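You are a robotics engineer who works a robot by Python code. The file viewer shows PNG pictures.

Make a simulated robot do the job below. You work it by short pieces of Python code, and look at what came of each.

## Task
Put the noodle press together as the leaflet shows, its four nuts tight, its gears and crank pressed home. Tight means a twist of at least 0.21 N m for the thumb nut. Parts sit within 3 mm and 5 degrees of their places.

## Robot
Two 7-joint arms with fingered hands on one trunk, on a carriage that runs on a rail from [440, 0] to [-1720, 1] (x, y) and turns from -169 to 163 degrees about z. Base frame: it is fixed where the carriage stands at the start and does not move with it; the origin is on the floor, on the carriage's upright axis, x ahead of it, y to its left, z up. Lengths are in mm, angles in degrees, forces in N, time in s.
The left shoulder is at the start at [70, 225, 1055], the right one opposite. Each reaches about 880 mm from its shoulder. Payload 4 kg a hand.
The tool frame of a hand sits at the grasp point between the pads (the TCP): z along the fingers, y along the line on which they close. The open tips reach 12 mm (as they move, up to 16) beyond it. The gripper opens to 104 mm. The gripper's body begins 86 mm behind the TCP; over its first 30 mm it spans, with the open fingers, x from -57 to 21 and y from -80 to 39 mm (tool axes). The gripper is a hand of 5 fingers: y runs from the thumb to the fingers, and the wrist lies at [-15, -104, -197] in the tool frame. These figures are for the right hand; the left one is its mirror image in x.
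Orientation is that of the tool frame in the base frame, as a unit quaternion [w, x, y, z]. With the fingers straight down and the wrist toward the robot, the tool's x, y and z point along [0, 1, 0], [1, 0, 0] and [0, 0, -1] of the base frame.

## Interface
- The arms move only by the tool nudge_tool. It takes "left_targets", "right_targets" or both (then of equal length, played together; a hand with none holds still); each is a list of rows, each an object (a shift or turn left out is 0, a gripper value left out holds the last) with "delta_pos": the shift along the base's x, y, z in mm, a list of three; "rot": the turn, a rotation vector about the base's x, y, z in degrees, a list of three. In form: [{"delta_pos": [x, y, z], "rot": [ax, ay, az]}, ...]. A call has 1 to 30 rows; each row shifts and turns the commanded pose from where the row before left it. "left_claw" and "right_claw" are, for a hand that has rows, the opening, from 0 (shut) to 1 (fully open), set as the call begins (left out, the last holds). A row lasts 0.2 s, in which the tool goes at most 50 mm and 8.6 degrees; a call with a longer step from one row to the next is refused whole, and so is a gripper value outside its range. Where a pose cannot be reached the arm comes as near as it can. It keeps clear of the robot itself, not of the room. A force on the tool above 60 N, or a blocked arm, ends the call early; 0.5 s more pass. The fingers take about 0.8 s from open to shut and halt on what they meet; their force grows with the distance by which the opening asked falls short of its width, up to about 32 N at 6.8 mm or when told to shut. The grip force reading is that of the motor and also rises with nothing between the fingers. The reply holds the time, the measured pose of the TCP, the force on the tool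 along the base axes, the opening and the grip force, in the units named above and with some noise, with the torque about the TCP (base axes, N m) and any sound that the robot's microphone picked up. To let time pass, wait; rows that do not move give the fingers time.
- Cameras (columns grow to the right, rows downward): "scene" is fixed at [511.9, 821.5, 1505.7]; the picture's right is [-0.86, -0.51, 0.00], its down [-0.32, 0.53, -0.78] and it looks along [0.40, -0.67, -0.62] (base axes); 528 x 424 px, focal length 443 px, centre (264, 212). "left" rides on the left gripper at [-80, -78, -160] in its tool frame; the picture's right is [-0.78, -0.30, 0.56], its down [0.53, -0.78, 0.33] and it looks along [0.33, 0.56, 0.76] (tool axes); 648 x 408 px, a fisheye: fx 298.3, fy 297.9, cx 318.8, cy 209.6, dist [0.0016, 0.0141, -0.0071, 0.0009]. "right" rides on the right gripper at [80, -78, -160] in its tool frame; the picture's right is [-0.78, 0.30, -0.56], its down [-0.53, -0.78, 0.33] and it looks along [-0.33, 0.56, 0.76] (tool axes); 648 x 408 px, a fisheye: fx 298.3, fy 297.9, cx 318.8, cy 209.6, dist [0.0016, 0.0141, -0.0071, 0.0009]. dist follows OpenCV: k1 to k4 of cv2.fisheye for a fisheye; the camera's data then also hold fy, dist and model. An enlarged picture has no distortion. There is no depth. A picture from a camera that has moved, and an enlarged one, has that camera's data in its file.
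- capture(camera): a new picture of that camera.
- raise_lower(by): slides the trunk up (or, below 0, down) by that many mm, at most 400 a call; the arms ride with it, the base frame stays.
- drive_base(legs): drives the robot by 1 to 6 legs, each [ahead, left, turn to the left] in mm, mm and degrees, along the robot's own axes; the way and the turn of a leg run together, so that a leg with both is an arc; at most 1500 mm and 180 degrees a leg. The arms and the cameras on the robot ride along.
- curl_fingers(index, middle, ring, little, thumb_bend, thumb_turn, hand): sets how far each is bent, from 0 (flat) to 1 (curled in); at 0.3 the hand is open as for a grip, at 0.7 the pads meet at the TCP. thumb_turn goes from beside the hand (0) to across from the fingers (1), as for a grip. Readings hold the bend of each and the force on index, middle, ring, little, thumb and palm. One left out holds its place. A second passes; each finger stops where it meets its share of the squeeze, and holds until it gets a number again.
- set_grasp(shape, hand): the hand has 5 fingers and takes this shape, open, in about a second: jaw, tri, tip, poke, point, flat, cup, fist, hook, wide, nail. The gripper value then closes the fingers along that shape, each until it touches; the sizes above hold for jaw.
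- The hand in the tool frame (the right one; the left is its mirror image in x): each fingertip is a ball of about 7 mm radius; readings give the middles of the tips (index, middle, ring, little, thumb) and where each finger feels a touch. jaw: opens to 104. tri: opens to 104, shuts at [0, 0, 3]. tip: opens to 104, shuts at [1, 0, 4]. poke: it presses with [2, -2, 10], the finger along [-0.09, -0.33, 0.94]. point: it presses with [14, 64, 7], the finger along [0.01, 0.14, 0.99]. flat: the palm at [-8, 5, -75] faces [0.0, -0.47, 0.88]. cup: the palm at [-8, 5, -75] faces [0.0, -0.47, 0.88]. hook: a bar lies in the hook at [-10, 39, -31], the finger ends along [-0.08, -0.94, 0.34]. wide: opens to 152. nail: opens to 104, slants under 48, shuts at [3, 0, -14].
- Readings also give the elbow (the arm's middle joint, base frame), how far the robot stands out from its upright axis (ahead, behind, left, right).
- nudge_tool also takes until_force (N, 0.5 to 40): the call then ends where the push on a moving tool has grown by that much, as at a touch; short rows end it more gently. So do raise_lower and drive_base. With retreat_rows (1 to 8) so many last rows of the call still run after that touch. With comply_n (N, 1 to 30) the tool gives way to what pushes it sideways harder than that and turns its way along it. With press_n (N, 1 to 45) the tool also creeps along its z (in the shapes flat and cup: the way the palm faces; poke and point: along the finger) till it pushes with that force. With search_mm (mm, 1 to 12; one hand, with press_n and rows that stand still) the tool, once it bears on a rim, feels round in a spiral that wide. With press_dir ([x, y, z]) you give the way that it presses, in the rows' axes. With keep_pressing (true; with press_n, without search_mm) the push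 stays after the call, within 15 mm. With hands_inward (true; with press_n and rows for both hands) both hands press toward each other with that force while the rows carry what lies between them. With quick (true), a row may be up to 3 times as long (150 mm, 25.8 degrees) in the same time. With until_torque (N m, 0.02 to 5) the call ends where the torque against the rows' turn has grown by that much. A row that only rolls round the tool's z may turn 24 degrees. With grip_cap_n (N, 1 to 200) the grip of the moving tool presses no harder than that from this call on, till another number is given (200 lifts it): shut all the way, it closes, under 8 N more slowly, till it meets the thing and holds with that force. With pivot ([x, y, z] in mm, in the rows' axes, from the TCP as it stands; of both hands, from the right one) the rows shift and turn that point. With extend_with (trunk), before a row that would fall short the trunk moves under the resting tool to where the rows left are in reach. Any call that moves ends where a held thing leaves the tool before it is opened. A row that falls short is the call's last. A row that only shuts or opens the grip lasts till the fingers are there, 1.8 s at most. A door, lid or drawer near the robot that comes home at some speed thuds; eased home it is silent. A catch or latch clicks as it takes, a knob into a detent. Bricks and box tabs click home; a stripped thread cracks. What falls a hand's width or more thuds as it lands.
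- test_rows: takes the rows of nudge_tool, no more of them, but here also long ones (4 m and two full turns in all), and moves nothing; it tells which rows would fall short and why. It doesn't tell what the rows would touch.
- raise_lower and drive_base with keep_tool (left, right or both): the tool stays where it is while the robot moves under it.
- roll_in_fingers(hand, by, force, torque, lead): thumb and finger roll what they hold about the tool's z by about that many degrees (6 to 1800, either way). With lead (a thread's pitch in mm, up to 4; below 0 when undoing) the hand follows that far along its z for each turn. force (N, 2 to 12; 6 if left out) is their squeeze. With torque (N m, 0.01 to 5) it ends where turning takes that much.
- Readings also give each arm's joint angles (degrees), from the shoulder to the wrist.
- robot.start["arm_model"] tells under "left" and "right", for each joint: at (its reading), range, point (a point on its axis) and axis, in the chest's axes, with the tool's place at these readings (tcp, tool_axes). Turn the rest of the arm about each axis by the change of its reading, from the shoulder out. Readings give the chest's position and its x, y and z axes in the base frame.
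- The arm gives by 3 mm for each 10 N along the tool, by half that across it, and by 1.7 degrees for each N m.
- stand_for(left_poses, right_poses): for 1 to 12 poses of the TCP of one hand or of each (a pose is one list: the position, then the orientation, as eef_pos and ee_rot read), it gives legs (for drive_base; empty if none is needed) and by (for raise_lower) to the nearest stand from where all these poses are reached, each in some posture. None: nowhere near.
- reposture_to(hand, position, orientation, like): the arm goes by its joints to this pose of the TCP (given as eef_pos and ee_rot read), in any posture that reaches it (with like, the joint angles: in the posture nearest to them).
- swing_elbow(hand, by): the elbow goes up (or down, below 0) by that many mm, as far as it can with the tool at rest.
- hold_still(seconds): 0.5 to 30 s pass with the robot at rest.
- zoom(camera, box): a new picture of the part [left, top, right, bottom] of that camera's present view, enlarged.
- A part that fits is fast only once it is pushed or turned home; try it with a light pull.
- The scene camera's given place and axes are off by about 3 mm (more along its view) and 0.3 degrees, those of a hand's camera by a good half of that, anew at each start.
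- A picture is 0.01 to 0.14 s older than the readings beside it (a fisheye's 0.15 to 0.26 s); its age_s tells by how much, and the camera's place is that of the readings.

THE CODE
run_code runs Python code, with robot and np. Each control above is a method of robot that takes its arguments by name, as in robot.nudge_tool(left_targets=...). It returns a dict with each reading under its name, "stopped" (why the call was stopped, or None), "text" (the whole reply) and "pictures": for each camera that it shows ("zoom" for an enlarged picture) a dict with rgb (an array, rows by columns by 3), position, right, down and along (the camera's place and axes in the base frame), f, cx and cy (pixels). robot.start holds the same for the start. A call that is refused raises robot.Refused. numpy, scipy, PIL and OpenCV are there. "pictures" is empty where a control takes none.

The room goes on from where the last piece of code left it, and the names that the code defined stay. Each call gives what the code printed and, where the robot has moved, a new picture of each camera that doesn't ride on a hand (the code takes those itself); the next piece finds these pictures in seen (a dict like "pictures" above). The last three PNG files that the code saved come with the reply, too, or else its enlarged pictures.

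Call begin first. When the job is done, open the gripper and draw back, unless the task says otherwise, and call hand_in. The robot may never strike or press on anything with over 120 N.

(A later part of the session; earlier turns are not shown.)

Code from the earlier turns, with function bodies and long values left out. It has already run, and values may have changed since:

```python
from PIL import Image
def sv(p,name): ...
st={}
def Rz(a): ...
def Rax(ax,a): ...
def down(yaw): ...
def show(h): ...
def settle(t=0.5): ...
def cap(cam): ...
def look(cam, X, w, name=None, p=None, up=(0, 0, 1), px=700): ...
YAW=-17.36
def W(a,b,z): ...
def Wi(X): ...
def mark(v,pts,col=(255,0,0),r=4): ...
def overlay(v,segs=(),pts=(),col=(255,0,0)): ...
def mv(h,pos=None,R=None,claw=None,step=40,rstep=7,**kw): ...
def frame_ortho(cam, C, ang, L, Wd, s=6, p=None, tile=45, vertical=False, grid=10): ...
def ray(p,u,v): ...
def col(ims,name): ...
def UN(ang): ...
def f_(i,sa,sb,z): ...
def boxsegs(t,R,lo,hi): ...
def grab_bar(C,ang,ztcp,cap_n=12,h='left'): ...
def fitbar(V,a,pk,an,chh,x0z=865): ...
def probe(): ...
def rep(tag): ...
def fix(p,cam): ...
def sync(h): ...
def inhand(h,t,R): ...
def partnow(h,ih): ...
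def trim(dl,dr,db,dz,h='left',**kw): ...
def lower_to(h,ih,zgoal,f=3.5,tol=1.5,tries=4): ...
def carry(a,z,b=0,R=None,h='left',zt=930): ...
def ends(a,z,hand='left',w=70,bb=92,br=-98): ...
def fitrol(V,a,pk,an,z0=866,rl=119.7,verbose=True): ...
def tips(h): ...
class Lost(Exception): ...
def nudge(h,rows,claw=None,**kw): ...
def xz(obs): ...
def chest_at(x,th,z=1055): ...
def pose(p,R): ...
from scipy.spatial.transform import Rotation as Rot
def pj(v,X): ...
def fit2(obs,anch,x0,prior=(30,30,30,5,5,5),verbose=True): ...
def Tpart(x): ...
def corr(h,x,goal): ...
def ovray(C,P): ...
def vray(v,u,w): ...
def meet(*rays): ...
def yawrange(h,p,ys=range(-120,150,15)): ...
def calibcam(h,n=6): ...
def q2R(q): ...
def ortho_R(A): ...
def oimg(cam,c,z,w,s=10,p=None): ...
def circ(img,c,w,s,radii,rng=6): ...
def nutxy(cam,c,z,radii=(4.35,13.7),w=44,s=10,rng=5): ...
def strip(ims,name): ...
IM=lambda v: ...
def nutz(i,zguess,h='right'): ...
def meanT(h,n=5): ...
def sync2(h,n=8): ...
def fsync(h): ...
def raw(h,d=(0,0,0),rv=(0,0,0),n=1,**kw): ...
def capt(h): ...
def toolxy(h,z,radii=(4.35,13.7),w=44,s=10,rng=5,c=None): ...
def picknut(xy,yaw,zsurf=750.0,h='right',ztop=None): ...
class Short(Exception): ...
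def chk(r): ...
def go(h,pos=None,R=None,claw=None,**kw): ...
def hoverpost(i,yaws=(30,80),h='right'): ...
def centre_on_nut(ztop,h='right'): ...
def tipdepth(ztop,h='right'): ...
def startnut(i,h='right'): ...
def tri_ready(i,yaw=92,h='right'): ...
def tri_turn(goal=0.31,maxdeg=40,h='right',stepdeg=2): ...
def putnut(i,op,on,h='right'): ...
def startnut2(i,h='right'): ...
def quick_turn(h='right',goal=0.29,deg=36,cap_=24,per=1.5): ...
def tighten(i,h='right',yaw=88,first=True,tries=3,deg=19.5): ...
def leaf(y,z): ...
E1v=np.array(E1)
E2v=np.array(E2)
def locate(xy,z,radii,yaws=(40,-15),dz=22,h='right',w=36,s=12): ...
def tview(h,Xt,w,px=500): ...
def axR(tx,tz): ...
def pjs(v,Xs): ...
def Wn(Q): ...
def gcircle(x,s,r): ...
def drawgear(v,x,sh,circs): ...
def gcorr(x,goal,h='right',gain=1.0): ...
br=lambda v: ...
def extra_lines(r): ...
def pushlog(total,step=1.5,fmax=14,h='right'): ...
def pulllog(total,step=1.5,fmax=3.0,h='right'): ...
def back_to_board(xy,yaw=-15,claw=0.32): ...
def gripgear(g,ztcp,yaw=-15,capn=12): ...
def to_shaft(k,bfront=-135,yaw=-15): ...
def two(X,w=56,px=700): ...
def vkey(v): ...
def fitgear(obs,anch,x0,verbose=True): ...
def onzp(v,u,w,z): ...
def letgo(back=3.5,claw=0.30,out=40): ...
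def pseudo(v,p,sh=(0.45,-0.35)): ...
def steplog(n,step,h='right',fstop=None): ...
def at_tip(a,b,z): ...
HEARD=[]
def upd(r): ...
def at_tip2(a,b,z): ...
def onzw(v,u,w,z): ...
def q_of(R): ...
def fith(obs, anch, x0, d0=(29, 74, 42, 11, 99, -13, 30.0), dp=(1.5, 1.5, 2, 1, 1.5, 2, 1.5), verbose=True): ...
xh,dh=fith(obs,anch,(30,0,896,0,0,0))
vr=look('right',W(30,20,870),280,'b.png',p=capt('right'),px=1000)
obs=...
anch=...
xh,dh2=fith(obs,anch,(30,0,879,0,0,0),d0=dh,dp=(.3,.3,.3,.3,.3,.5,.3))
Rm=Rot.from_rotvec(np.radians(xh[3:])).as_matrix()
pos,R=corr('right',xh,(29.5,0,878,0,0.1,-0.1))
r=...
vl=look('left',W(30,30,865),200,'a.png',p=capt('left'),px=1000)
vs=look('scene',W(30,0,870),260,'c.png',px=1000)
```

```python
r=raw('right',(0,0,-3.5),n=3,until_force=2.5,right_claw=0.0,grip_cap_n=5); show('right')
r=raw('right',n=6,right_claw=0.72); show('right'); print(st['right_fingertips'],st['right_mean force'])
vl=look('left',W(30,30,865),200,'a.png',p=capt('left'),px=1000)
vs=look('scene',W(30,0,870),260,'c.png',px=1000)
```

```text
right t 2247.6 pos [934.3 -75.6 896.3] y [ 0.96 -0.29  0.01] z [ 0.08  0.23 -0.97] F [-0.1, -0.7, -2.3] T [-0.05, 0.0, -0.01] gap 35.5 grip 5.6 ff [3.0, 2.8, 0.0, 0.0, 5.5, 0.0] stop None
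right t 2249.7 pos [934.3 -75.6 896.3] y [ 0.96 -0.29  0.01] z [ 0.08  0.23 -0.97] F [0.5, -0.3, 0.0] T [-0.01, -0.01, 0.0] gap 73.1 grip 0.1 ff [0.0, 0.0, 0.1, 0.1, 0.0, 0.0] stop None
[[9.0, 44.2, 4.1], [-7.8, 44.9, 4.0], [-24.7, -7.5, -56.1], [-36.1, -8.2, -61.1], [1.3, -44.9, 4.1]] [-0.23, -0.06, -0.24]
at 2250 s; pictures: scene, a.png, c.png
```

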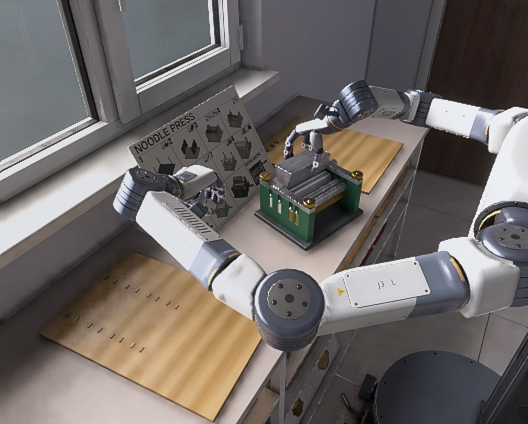

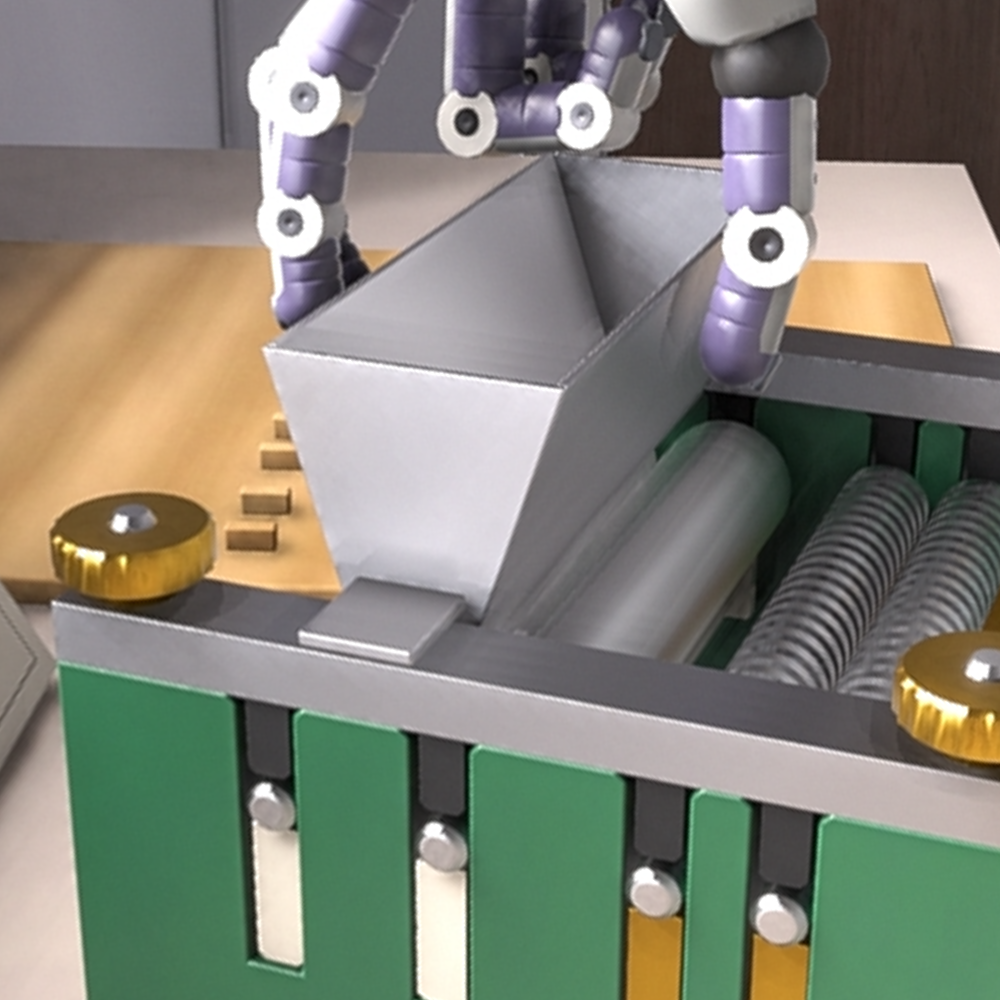

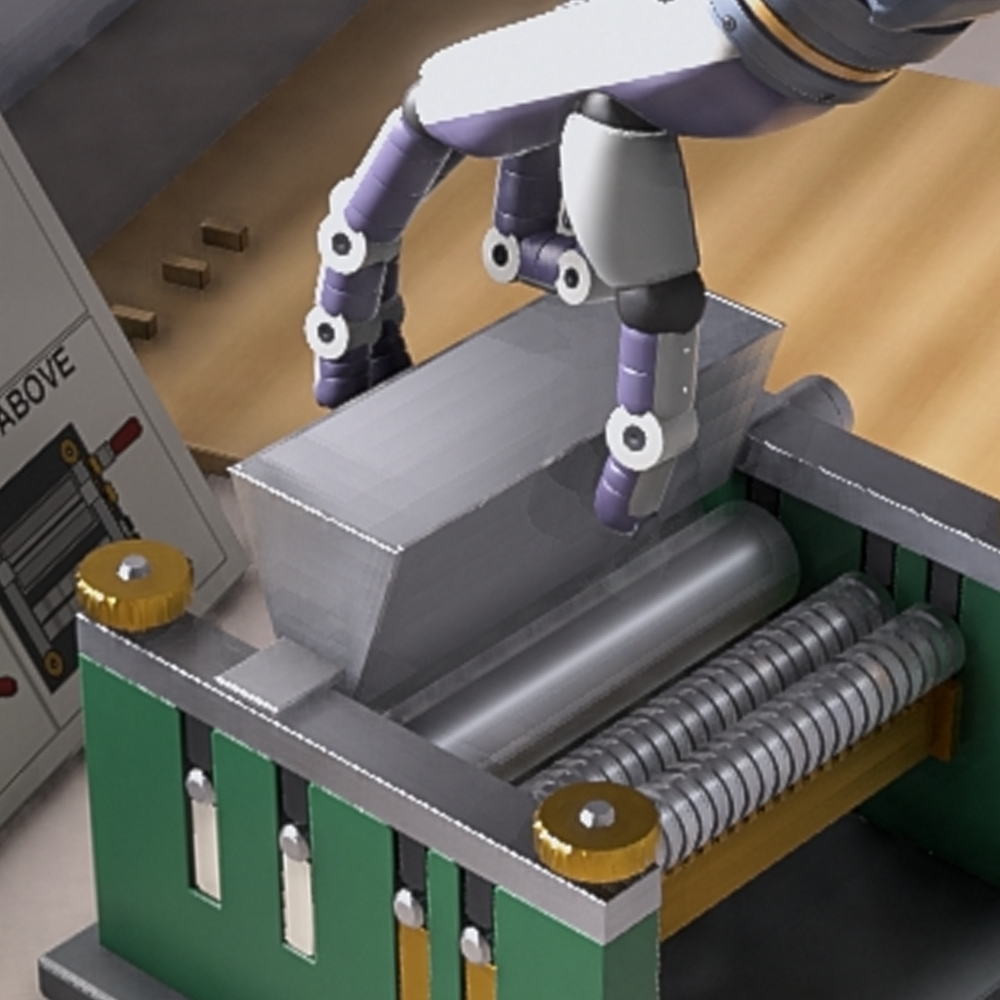

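```python
r=raw('right',(0,0,70),n=7,until_force=4); show('right')
assert not r['stopped']
go('right',W(20,-150,985),Rz(YAW+100)@down(-100),step=25)
go('right',W(10,-330,930),Rax(E1v,20)@down(YAW),step=25)
settle(0.6); show('right')
p=capt('right')
vr=look('right',W(0,-110,830),300,'b.png',p=p,px=1100)
vl=look('left',W(10,30,845),280,'a.png',p=capt('left'),px=1000)
vs=look('scene',W(0,0,840),360,'c.png',px=1000)
```

```text
right t 2253.0 pos [933.9 -75.5 967.1] y [ 0.96 -0.29  0.01] z [ 0.08  0.23 -0.97] F [0.7, 0.1, -0.3] T [-0.02, 0.0, 0.02] gap 73.1 grip 0.0 ff [0.0, 0.0, 0.1, 0.0, 0.0, 0.0] stop None
right t 2257.8 pos [ 811.3 -385.5  932.1] y [ 0.95 -0.3   0.  ] z [ 0.1   0.32 -0.94] F [-0.4, 0.0, 0.2] T [0.02, 0.03, 0.04] gap 73.4 grip 0.0 ff [0.0, 0.1, 0.1, 0.0, 0.1, 0.0] stop None
at 2258 s; pictures: scene, b.png, a.png, c.png
```

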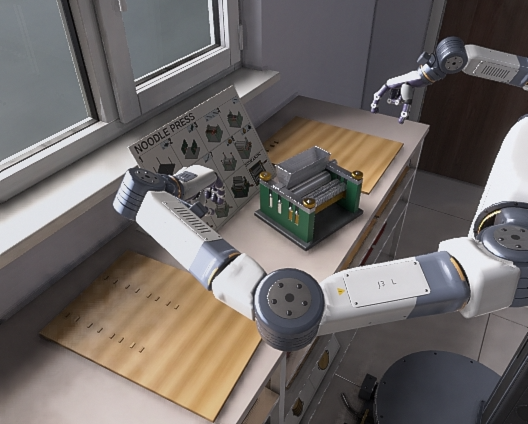

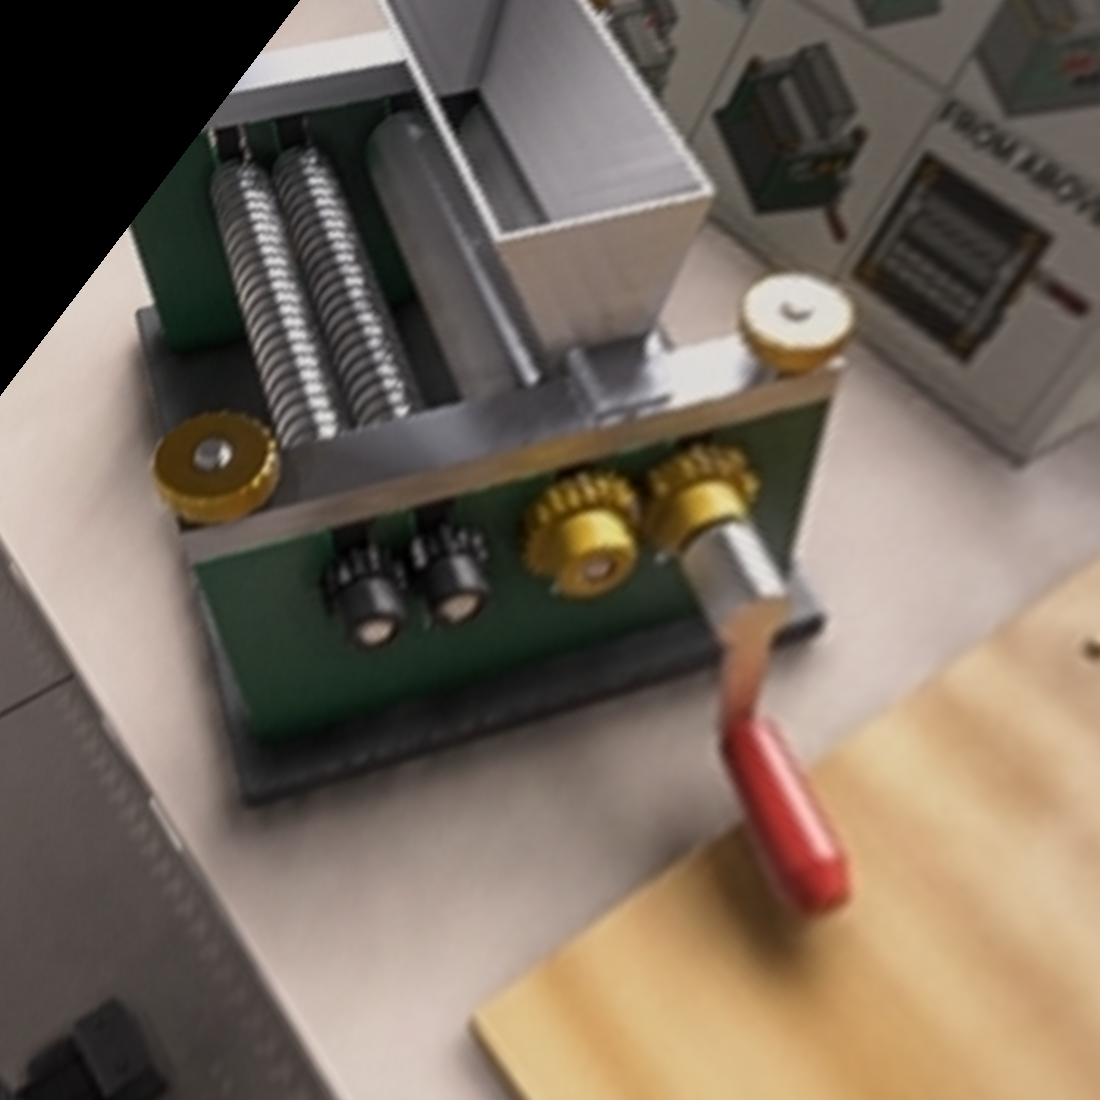

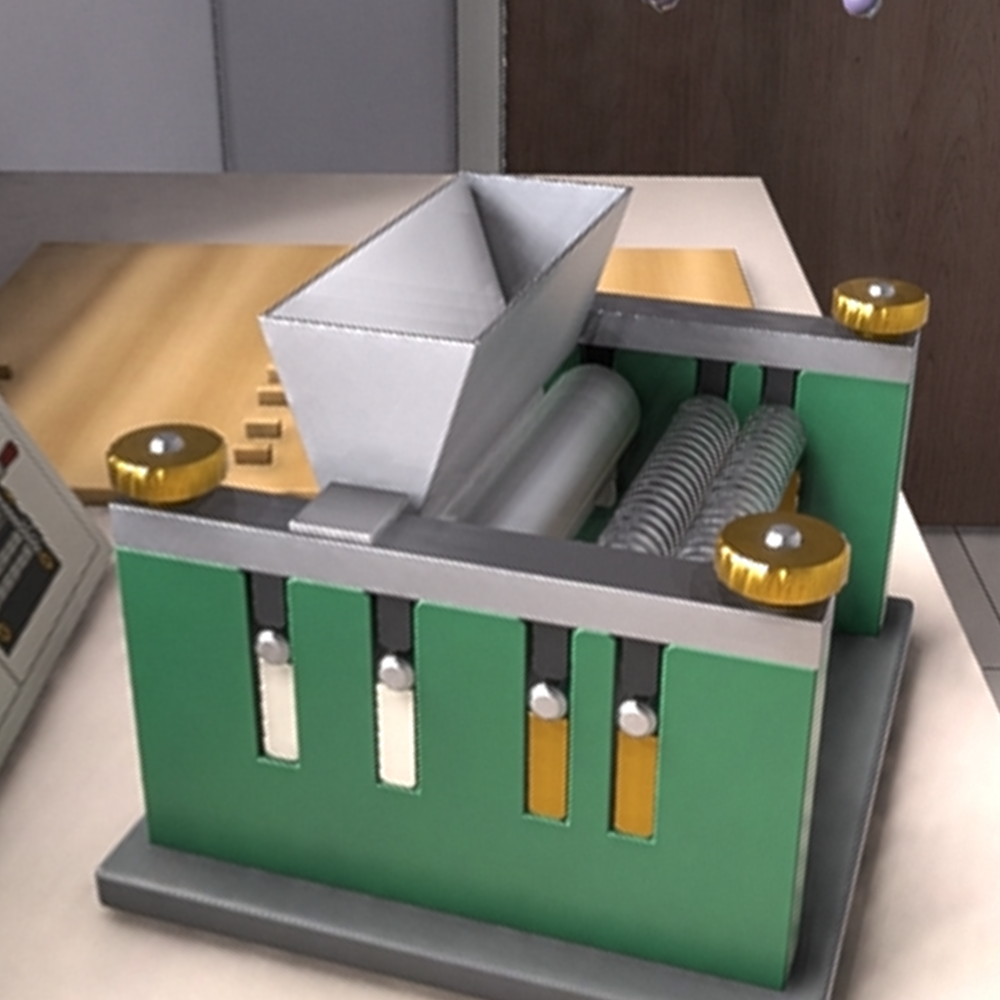

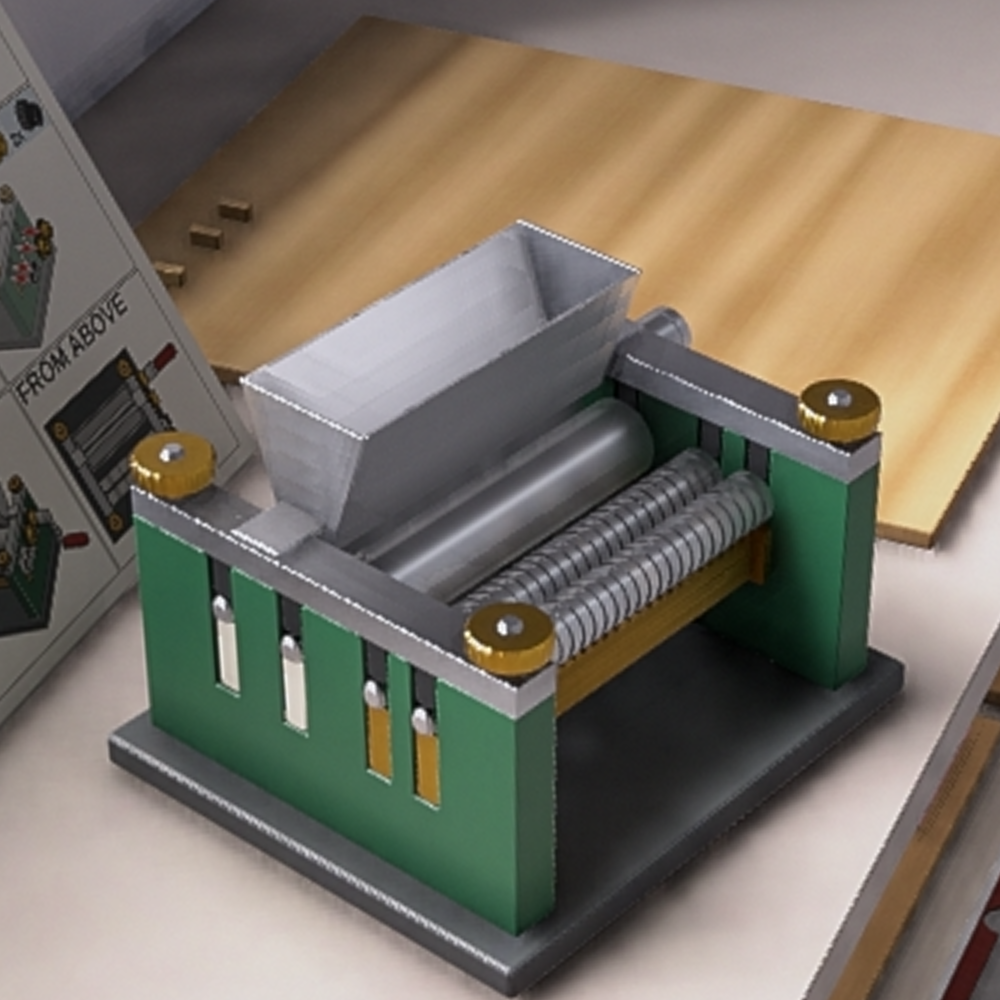

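```python
obs=[(vl,260,317,('rim',1,1)),(vl,474,343,('rim',-1,1)),(vl,463,172,('rim',1,-1)),(vl,633,186,('rim',-1,-1)),(vl,290,520,('tab',1,1)),(vl,372,534,('tab',-1,1)),
 (vs,240,379,('rim',1,1)),(vs,366,439,('rim',-1,1)),(vs,641,270,('rim',-1,-1)),(vs,519,221,('rim',1,-1)),
 (vr,497,239,('rim',-1,-1)),(vr,713,189,('rim',1,-1))]
anch=[(vl,165,441,(77.8,89.85,877)),(vl,785,535,(-77.8,89.85,877)),(vl,881,289,(-77.8,-89.85,877)),
 (vs,172,452,(77.8,89.85,877)),(vs,509,624,(-77.8,89.85,877)),(vs,839,398,(-77.8,-89.85,877)),
 (vr,796,309,(77.8,-89.85,877)),(vr,212,454,(-77.8,-89.85,877))]
xh,dh3=fith(obs,anch,(30,0,865,0,0,0),d0=dh2,dp=(.3,.3,.3,.3,.3,.5,.3))
print(HEARD[-6:])
# draw the left hand back and up, look at the leaflet
go('left',(900,260,1000),down(-40),step=25)
settle(0.6)
p=capt('left'); sv(p,'a.png')
vL=look('scene',(1150,10,870),480,'b.png',px=1300)
```

```text
pose [ 29.11   0.46 865.24  -0.15   0.11  -0.18] sd [0.3  0.46 0.33 0.15 0.27 0.14]
dims [ 28.7  73.1  42.2  10.9  98.1 -14.1  29.5] sd [0.1 0.2 0.2 0.2 0.3 0.5 0.3]
shifts [-0.3 -1.   3.5  4.  -1.3  0.3]
res [-0.2 -0.1  0.5 -0.1 -0.4 -0.  -0.1  0.3  0.1  0.2  0.2  0.   0.7 -0.1 -0.8 -0.  -0.5  0.3  0.4 -0.6 -0.5 -0.3  0.3  0.4  0.6  0.3 -0.6 -0.4  0.  -0.1  0.3
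 -0.4  0.2  0.5 -0.3  0.3  0.6  0.2 -0.3 -0.4]
[]
at 2261 s; pictures: scene, a.png, b.png
```

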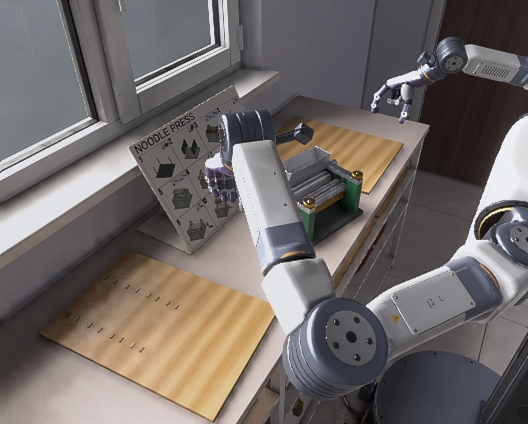

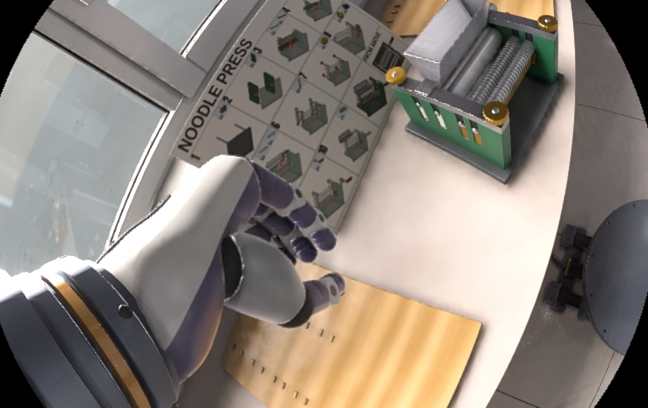

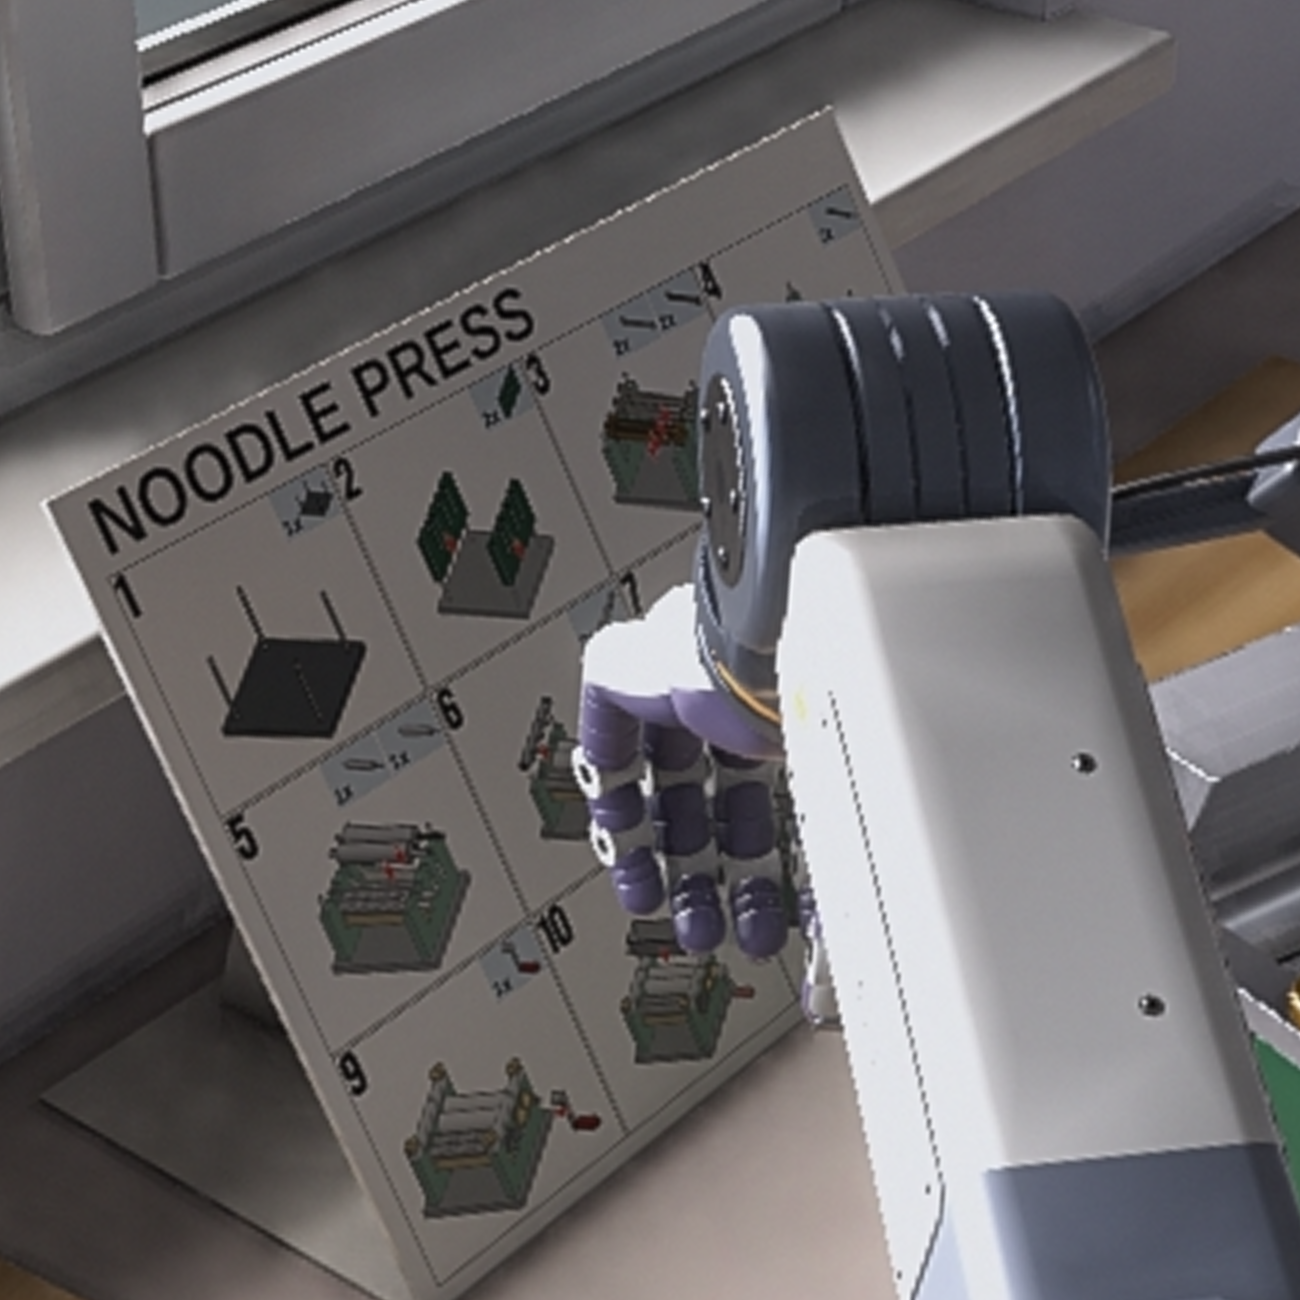

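```python
z=robot.zoom(camera='left',box=[340,25,420,125])['pictures']['zoom']
im=Image.fromarray(z['rgb']).rotate(-58,resample=Image.BICUBIC,expand=True); im=im.resize((im.width*2,im.height*2),Image.LANCZOS) if im.width<700 else im
from PIL import ImageOps
ImageOps.autocontrast(im,cutoff=0.5).save('a.png')
go('right',W(40,-225,960),down(YAW),step=25)
settle(0.6); show('right')
p=capt('right'); print(Wi(p['position']).round(0))
vr=look('right',W(0,-125,830),230,'b.png',p=p,px=1100,up=tuple(E2v))
```

```text
right t 2262.9 pos [ 871.9 -291.5  959.3] y [ 0.95 -0.3   0.  ] z [-0. -0. -1.] F [-0.2, -0.3, -0.8] T [0.01, -0.05, 0.03] gap 73.4 grip 0.0 ff [0.1, 0.0, 0.1, 0.0, 0.0, 0.0] stop None
[ -38. -145. 1118.]
at 2263 s; pictures: scene, a.png, b.png
```

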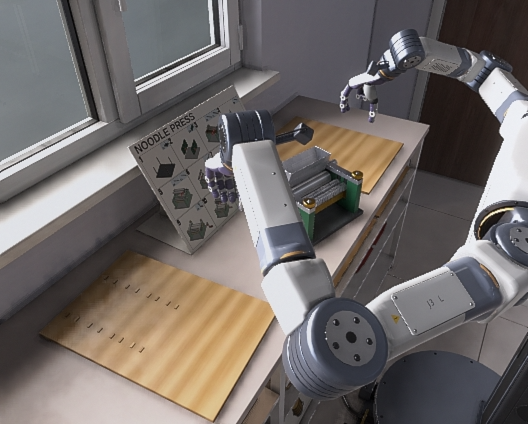

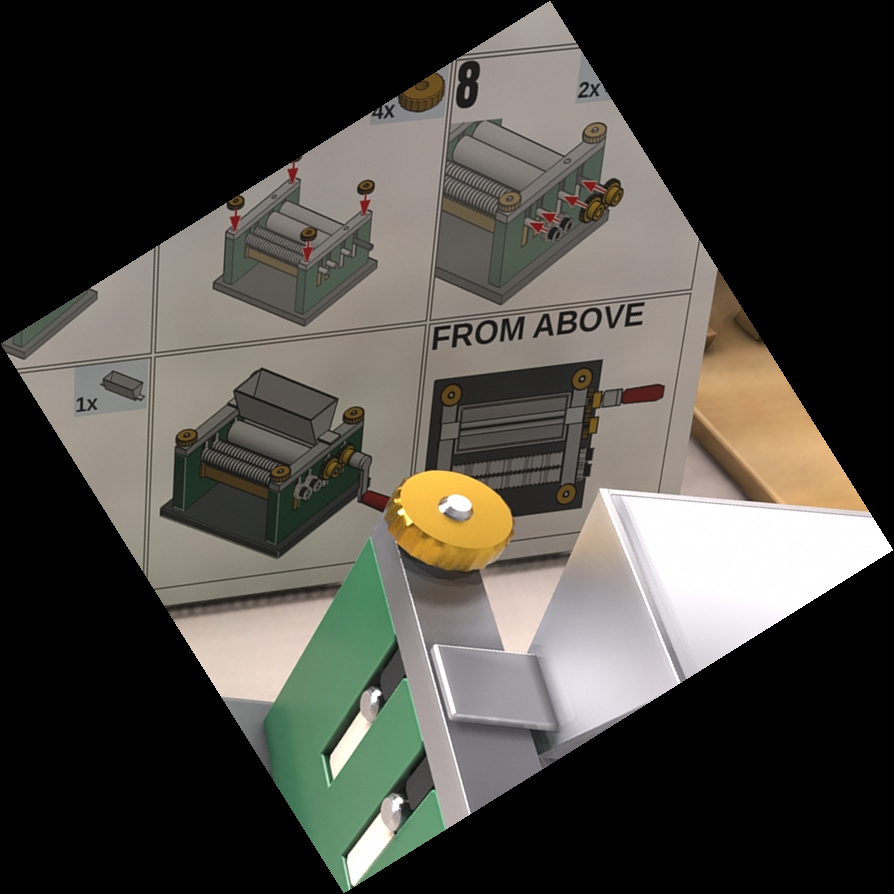

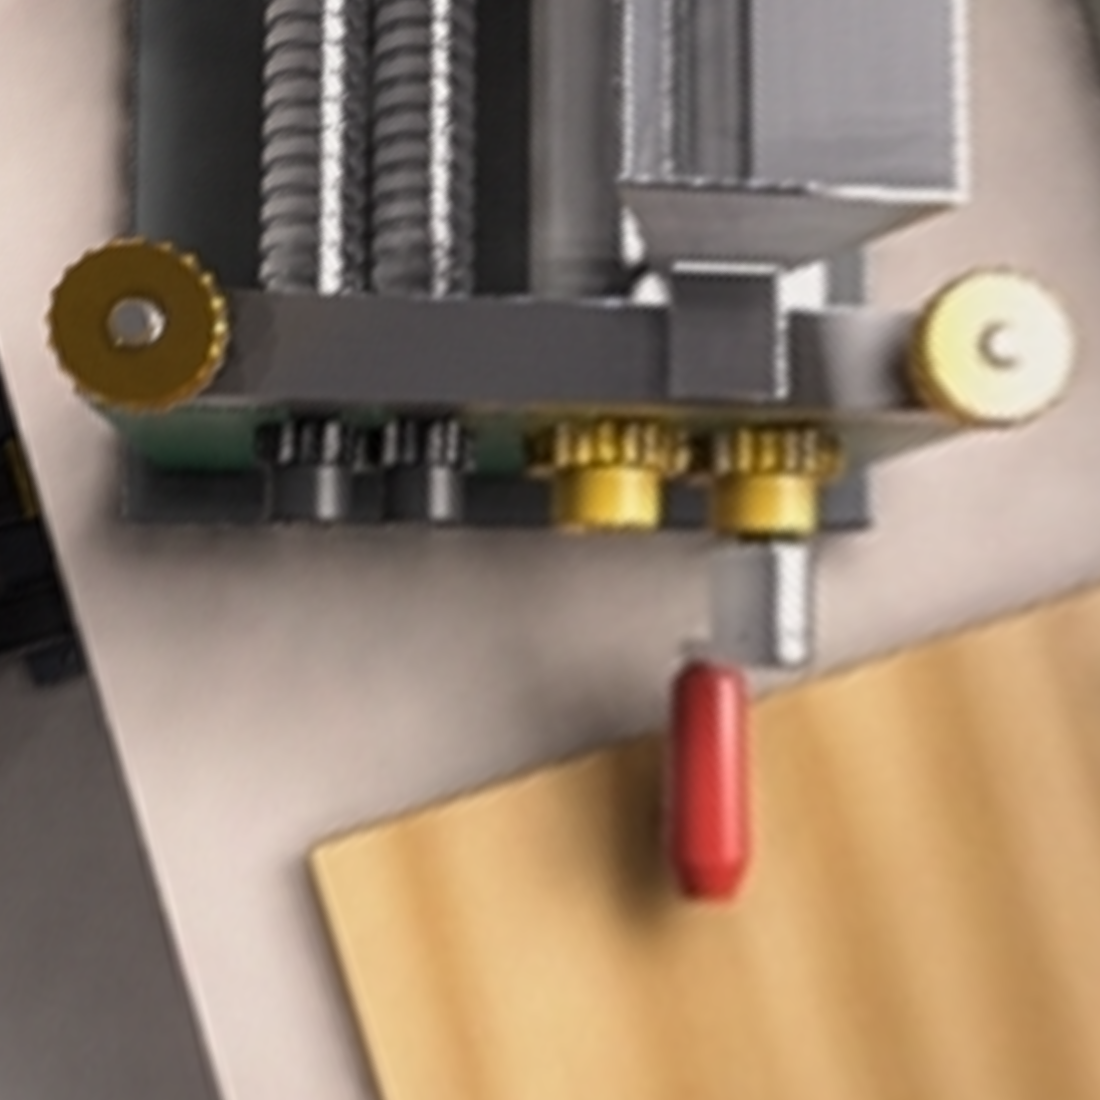

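```python
go('right',(850,-380,1020),down(-10),claw=1.0,step=25)
go('left',(860,330,1030),down(-10),claw=1.0,step=25)
r=upd(robot.drive_base(legs=[[-250,0,0]])); print(r['stopped'],st['robot x, y, heading'])
settle(2.0); sync('left'); sync('right'); show('left'); show('right'); print(HEARD)
vs=look('scene',W(0,0,830),380,'c.png',px=1000)
p=cap('scene'); p0=robot.start['pictures']['scene']
strip([Image.fromarray(p0['rgb']).resize((792,636),Image.LANCZOS),Image.fromarray(p['rgb']).resize((792,636),Image.LANCZOS)],'a.png')
```

```text
None [117.9, 0.4, -0.4]
left t 2270.4 pos [ 607.9  329.6 1030.3] y [ 0.98 -0.17  0.  ] z [ 0. -0. -1.] F [-0.4, 0.1, 0.2] T [0.0, -0.02, -0.01] gap 97.8 grip 0.0 ff [0.0, 0.0, 0.1, 0.0, 0.1, 0.1] stop None
right t 2270.4 pos [ 596.5 -381.6 1019.4] y [ 0.98 -0.17  0.  ] z [ 0. -0. -1.] F [0.9, 0.1, 0.1] T [-0.04, 0.0, 0.0] gap 98.5 grip 0.0 ff [0.0, 0.0, 0.0, 0.0, 0.1, 0.0] stop None
[]
at 2272 s; pictures: scene, c.png, a.png
```

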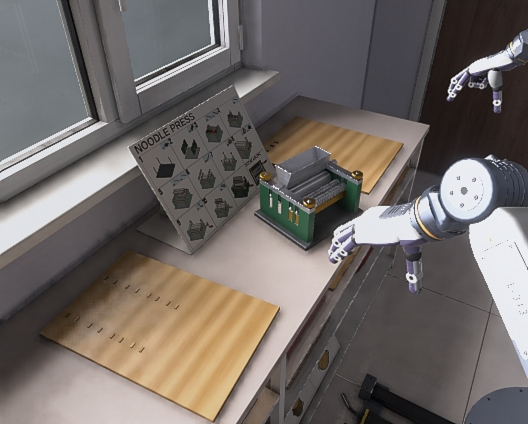

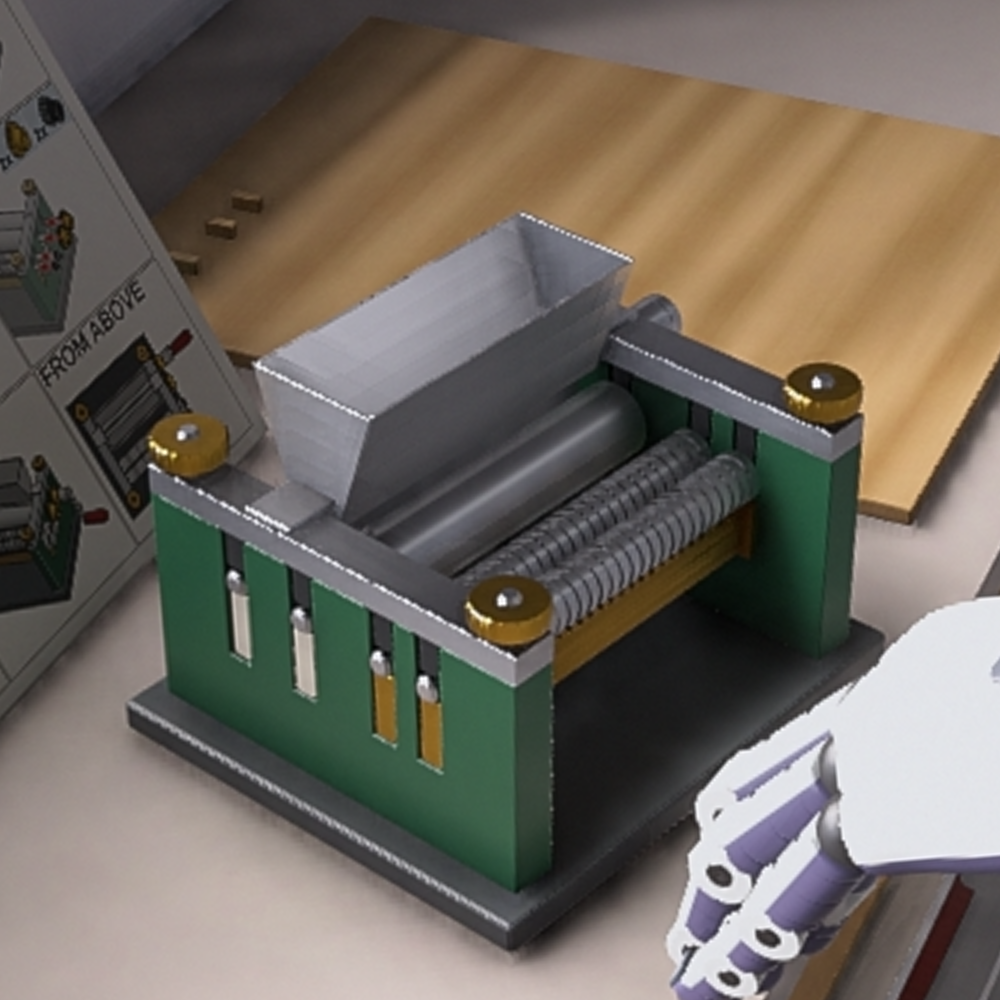

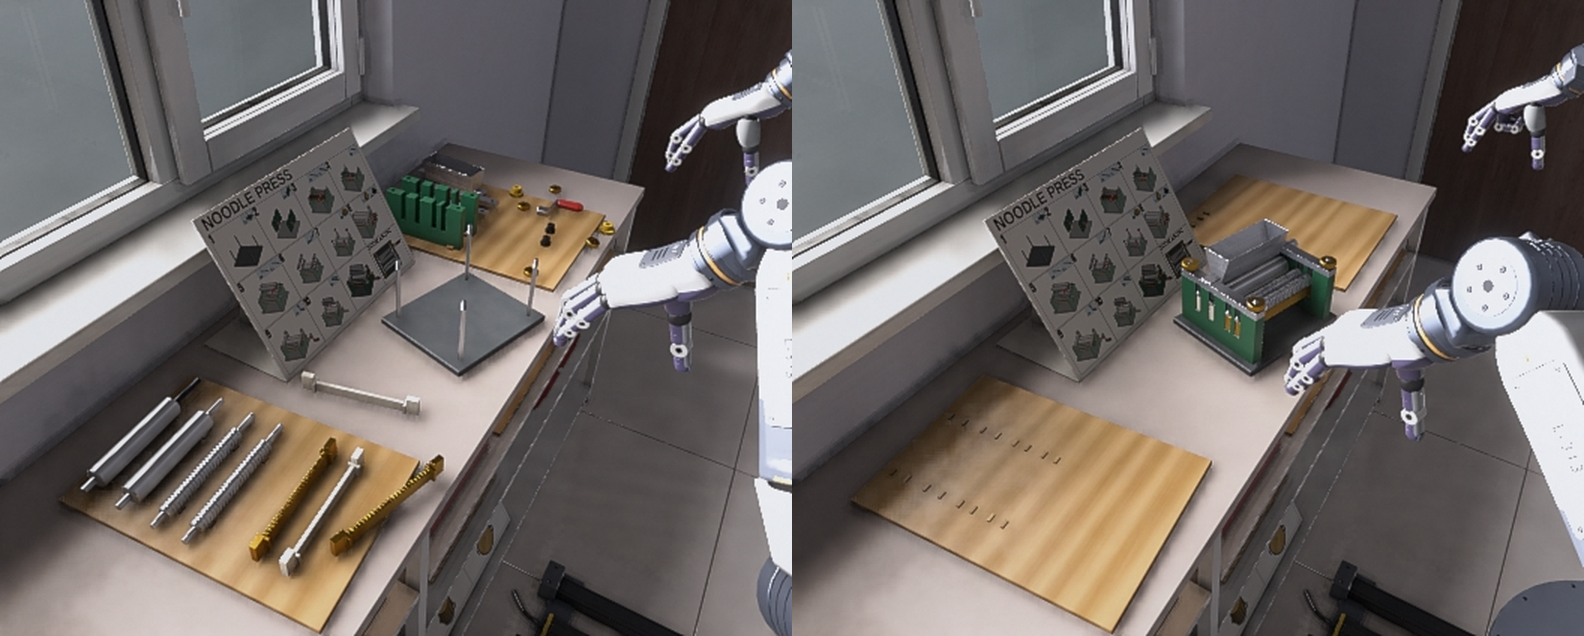

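Request:
hand_in()

```text
Handed in.
```

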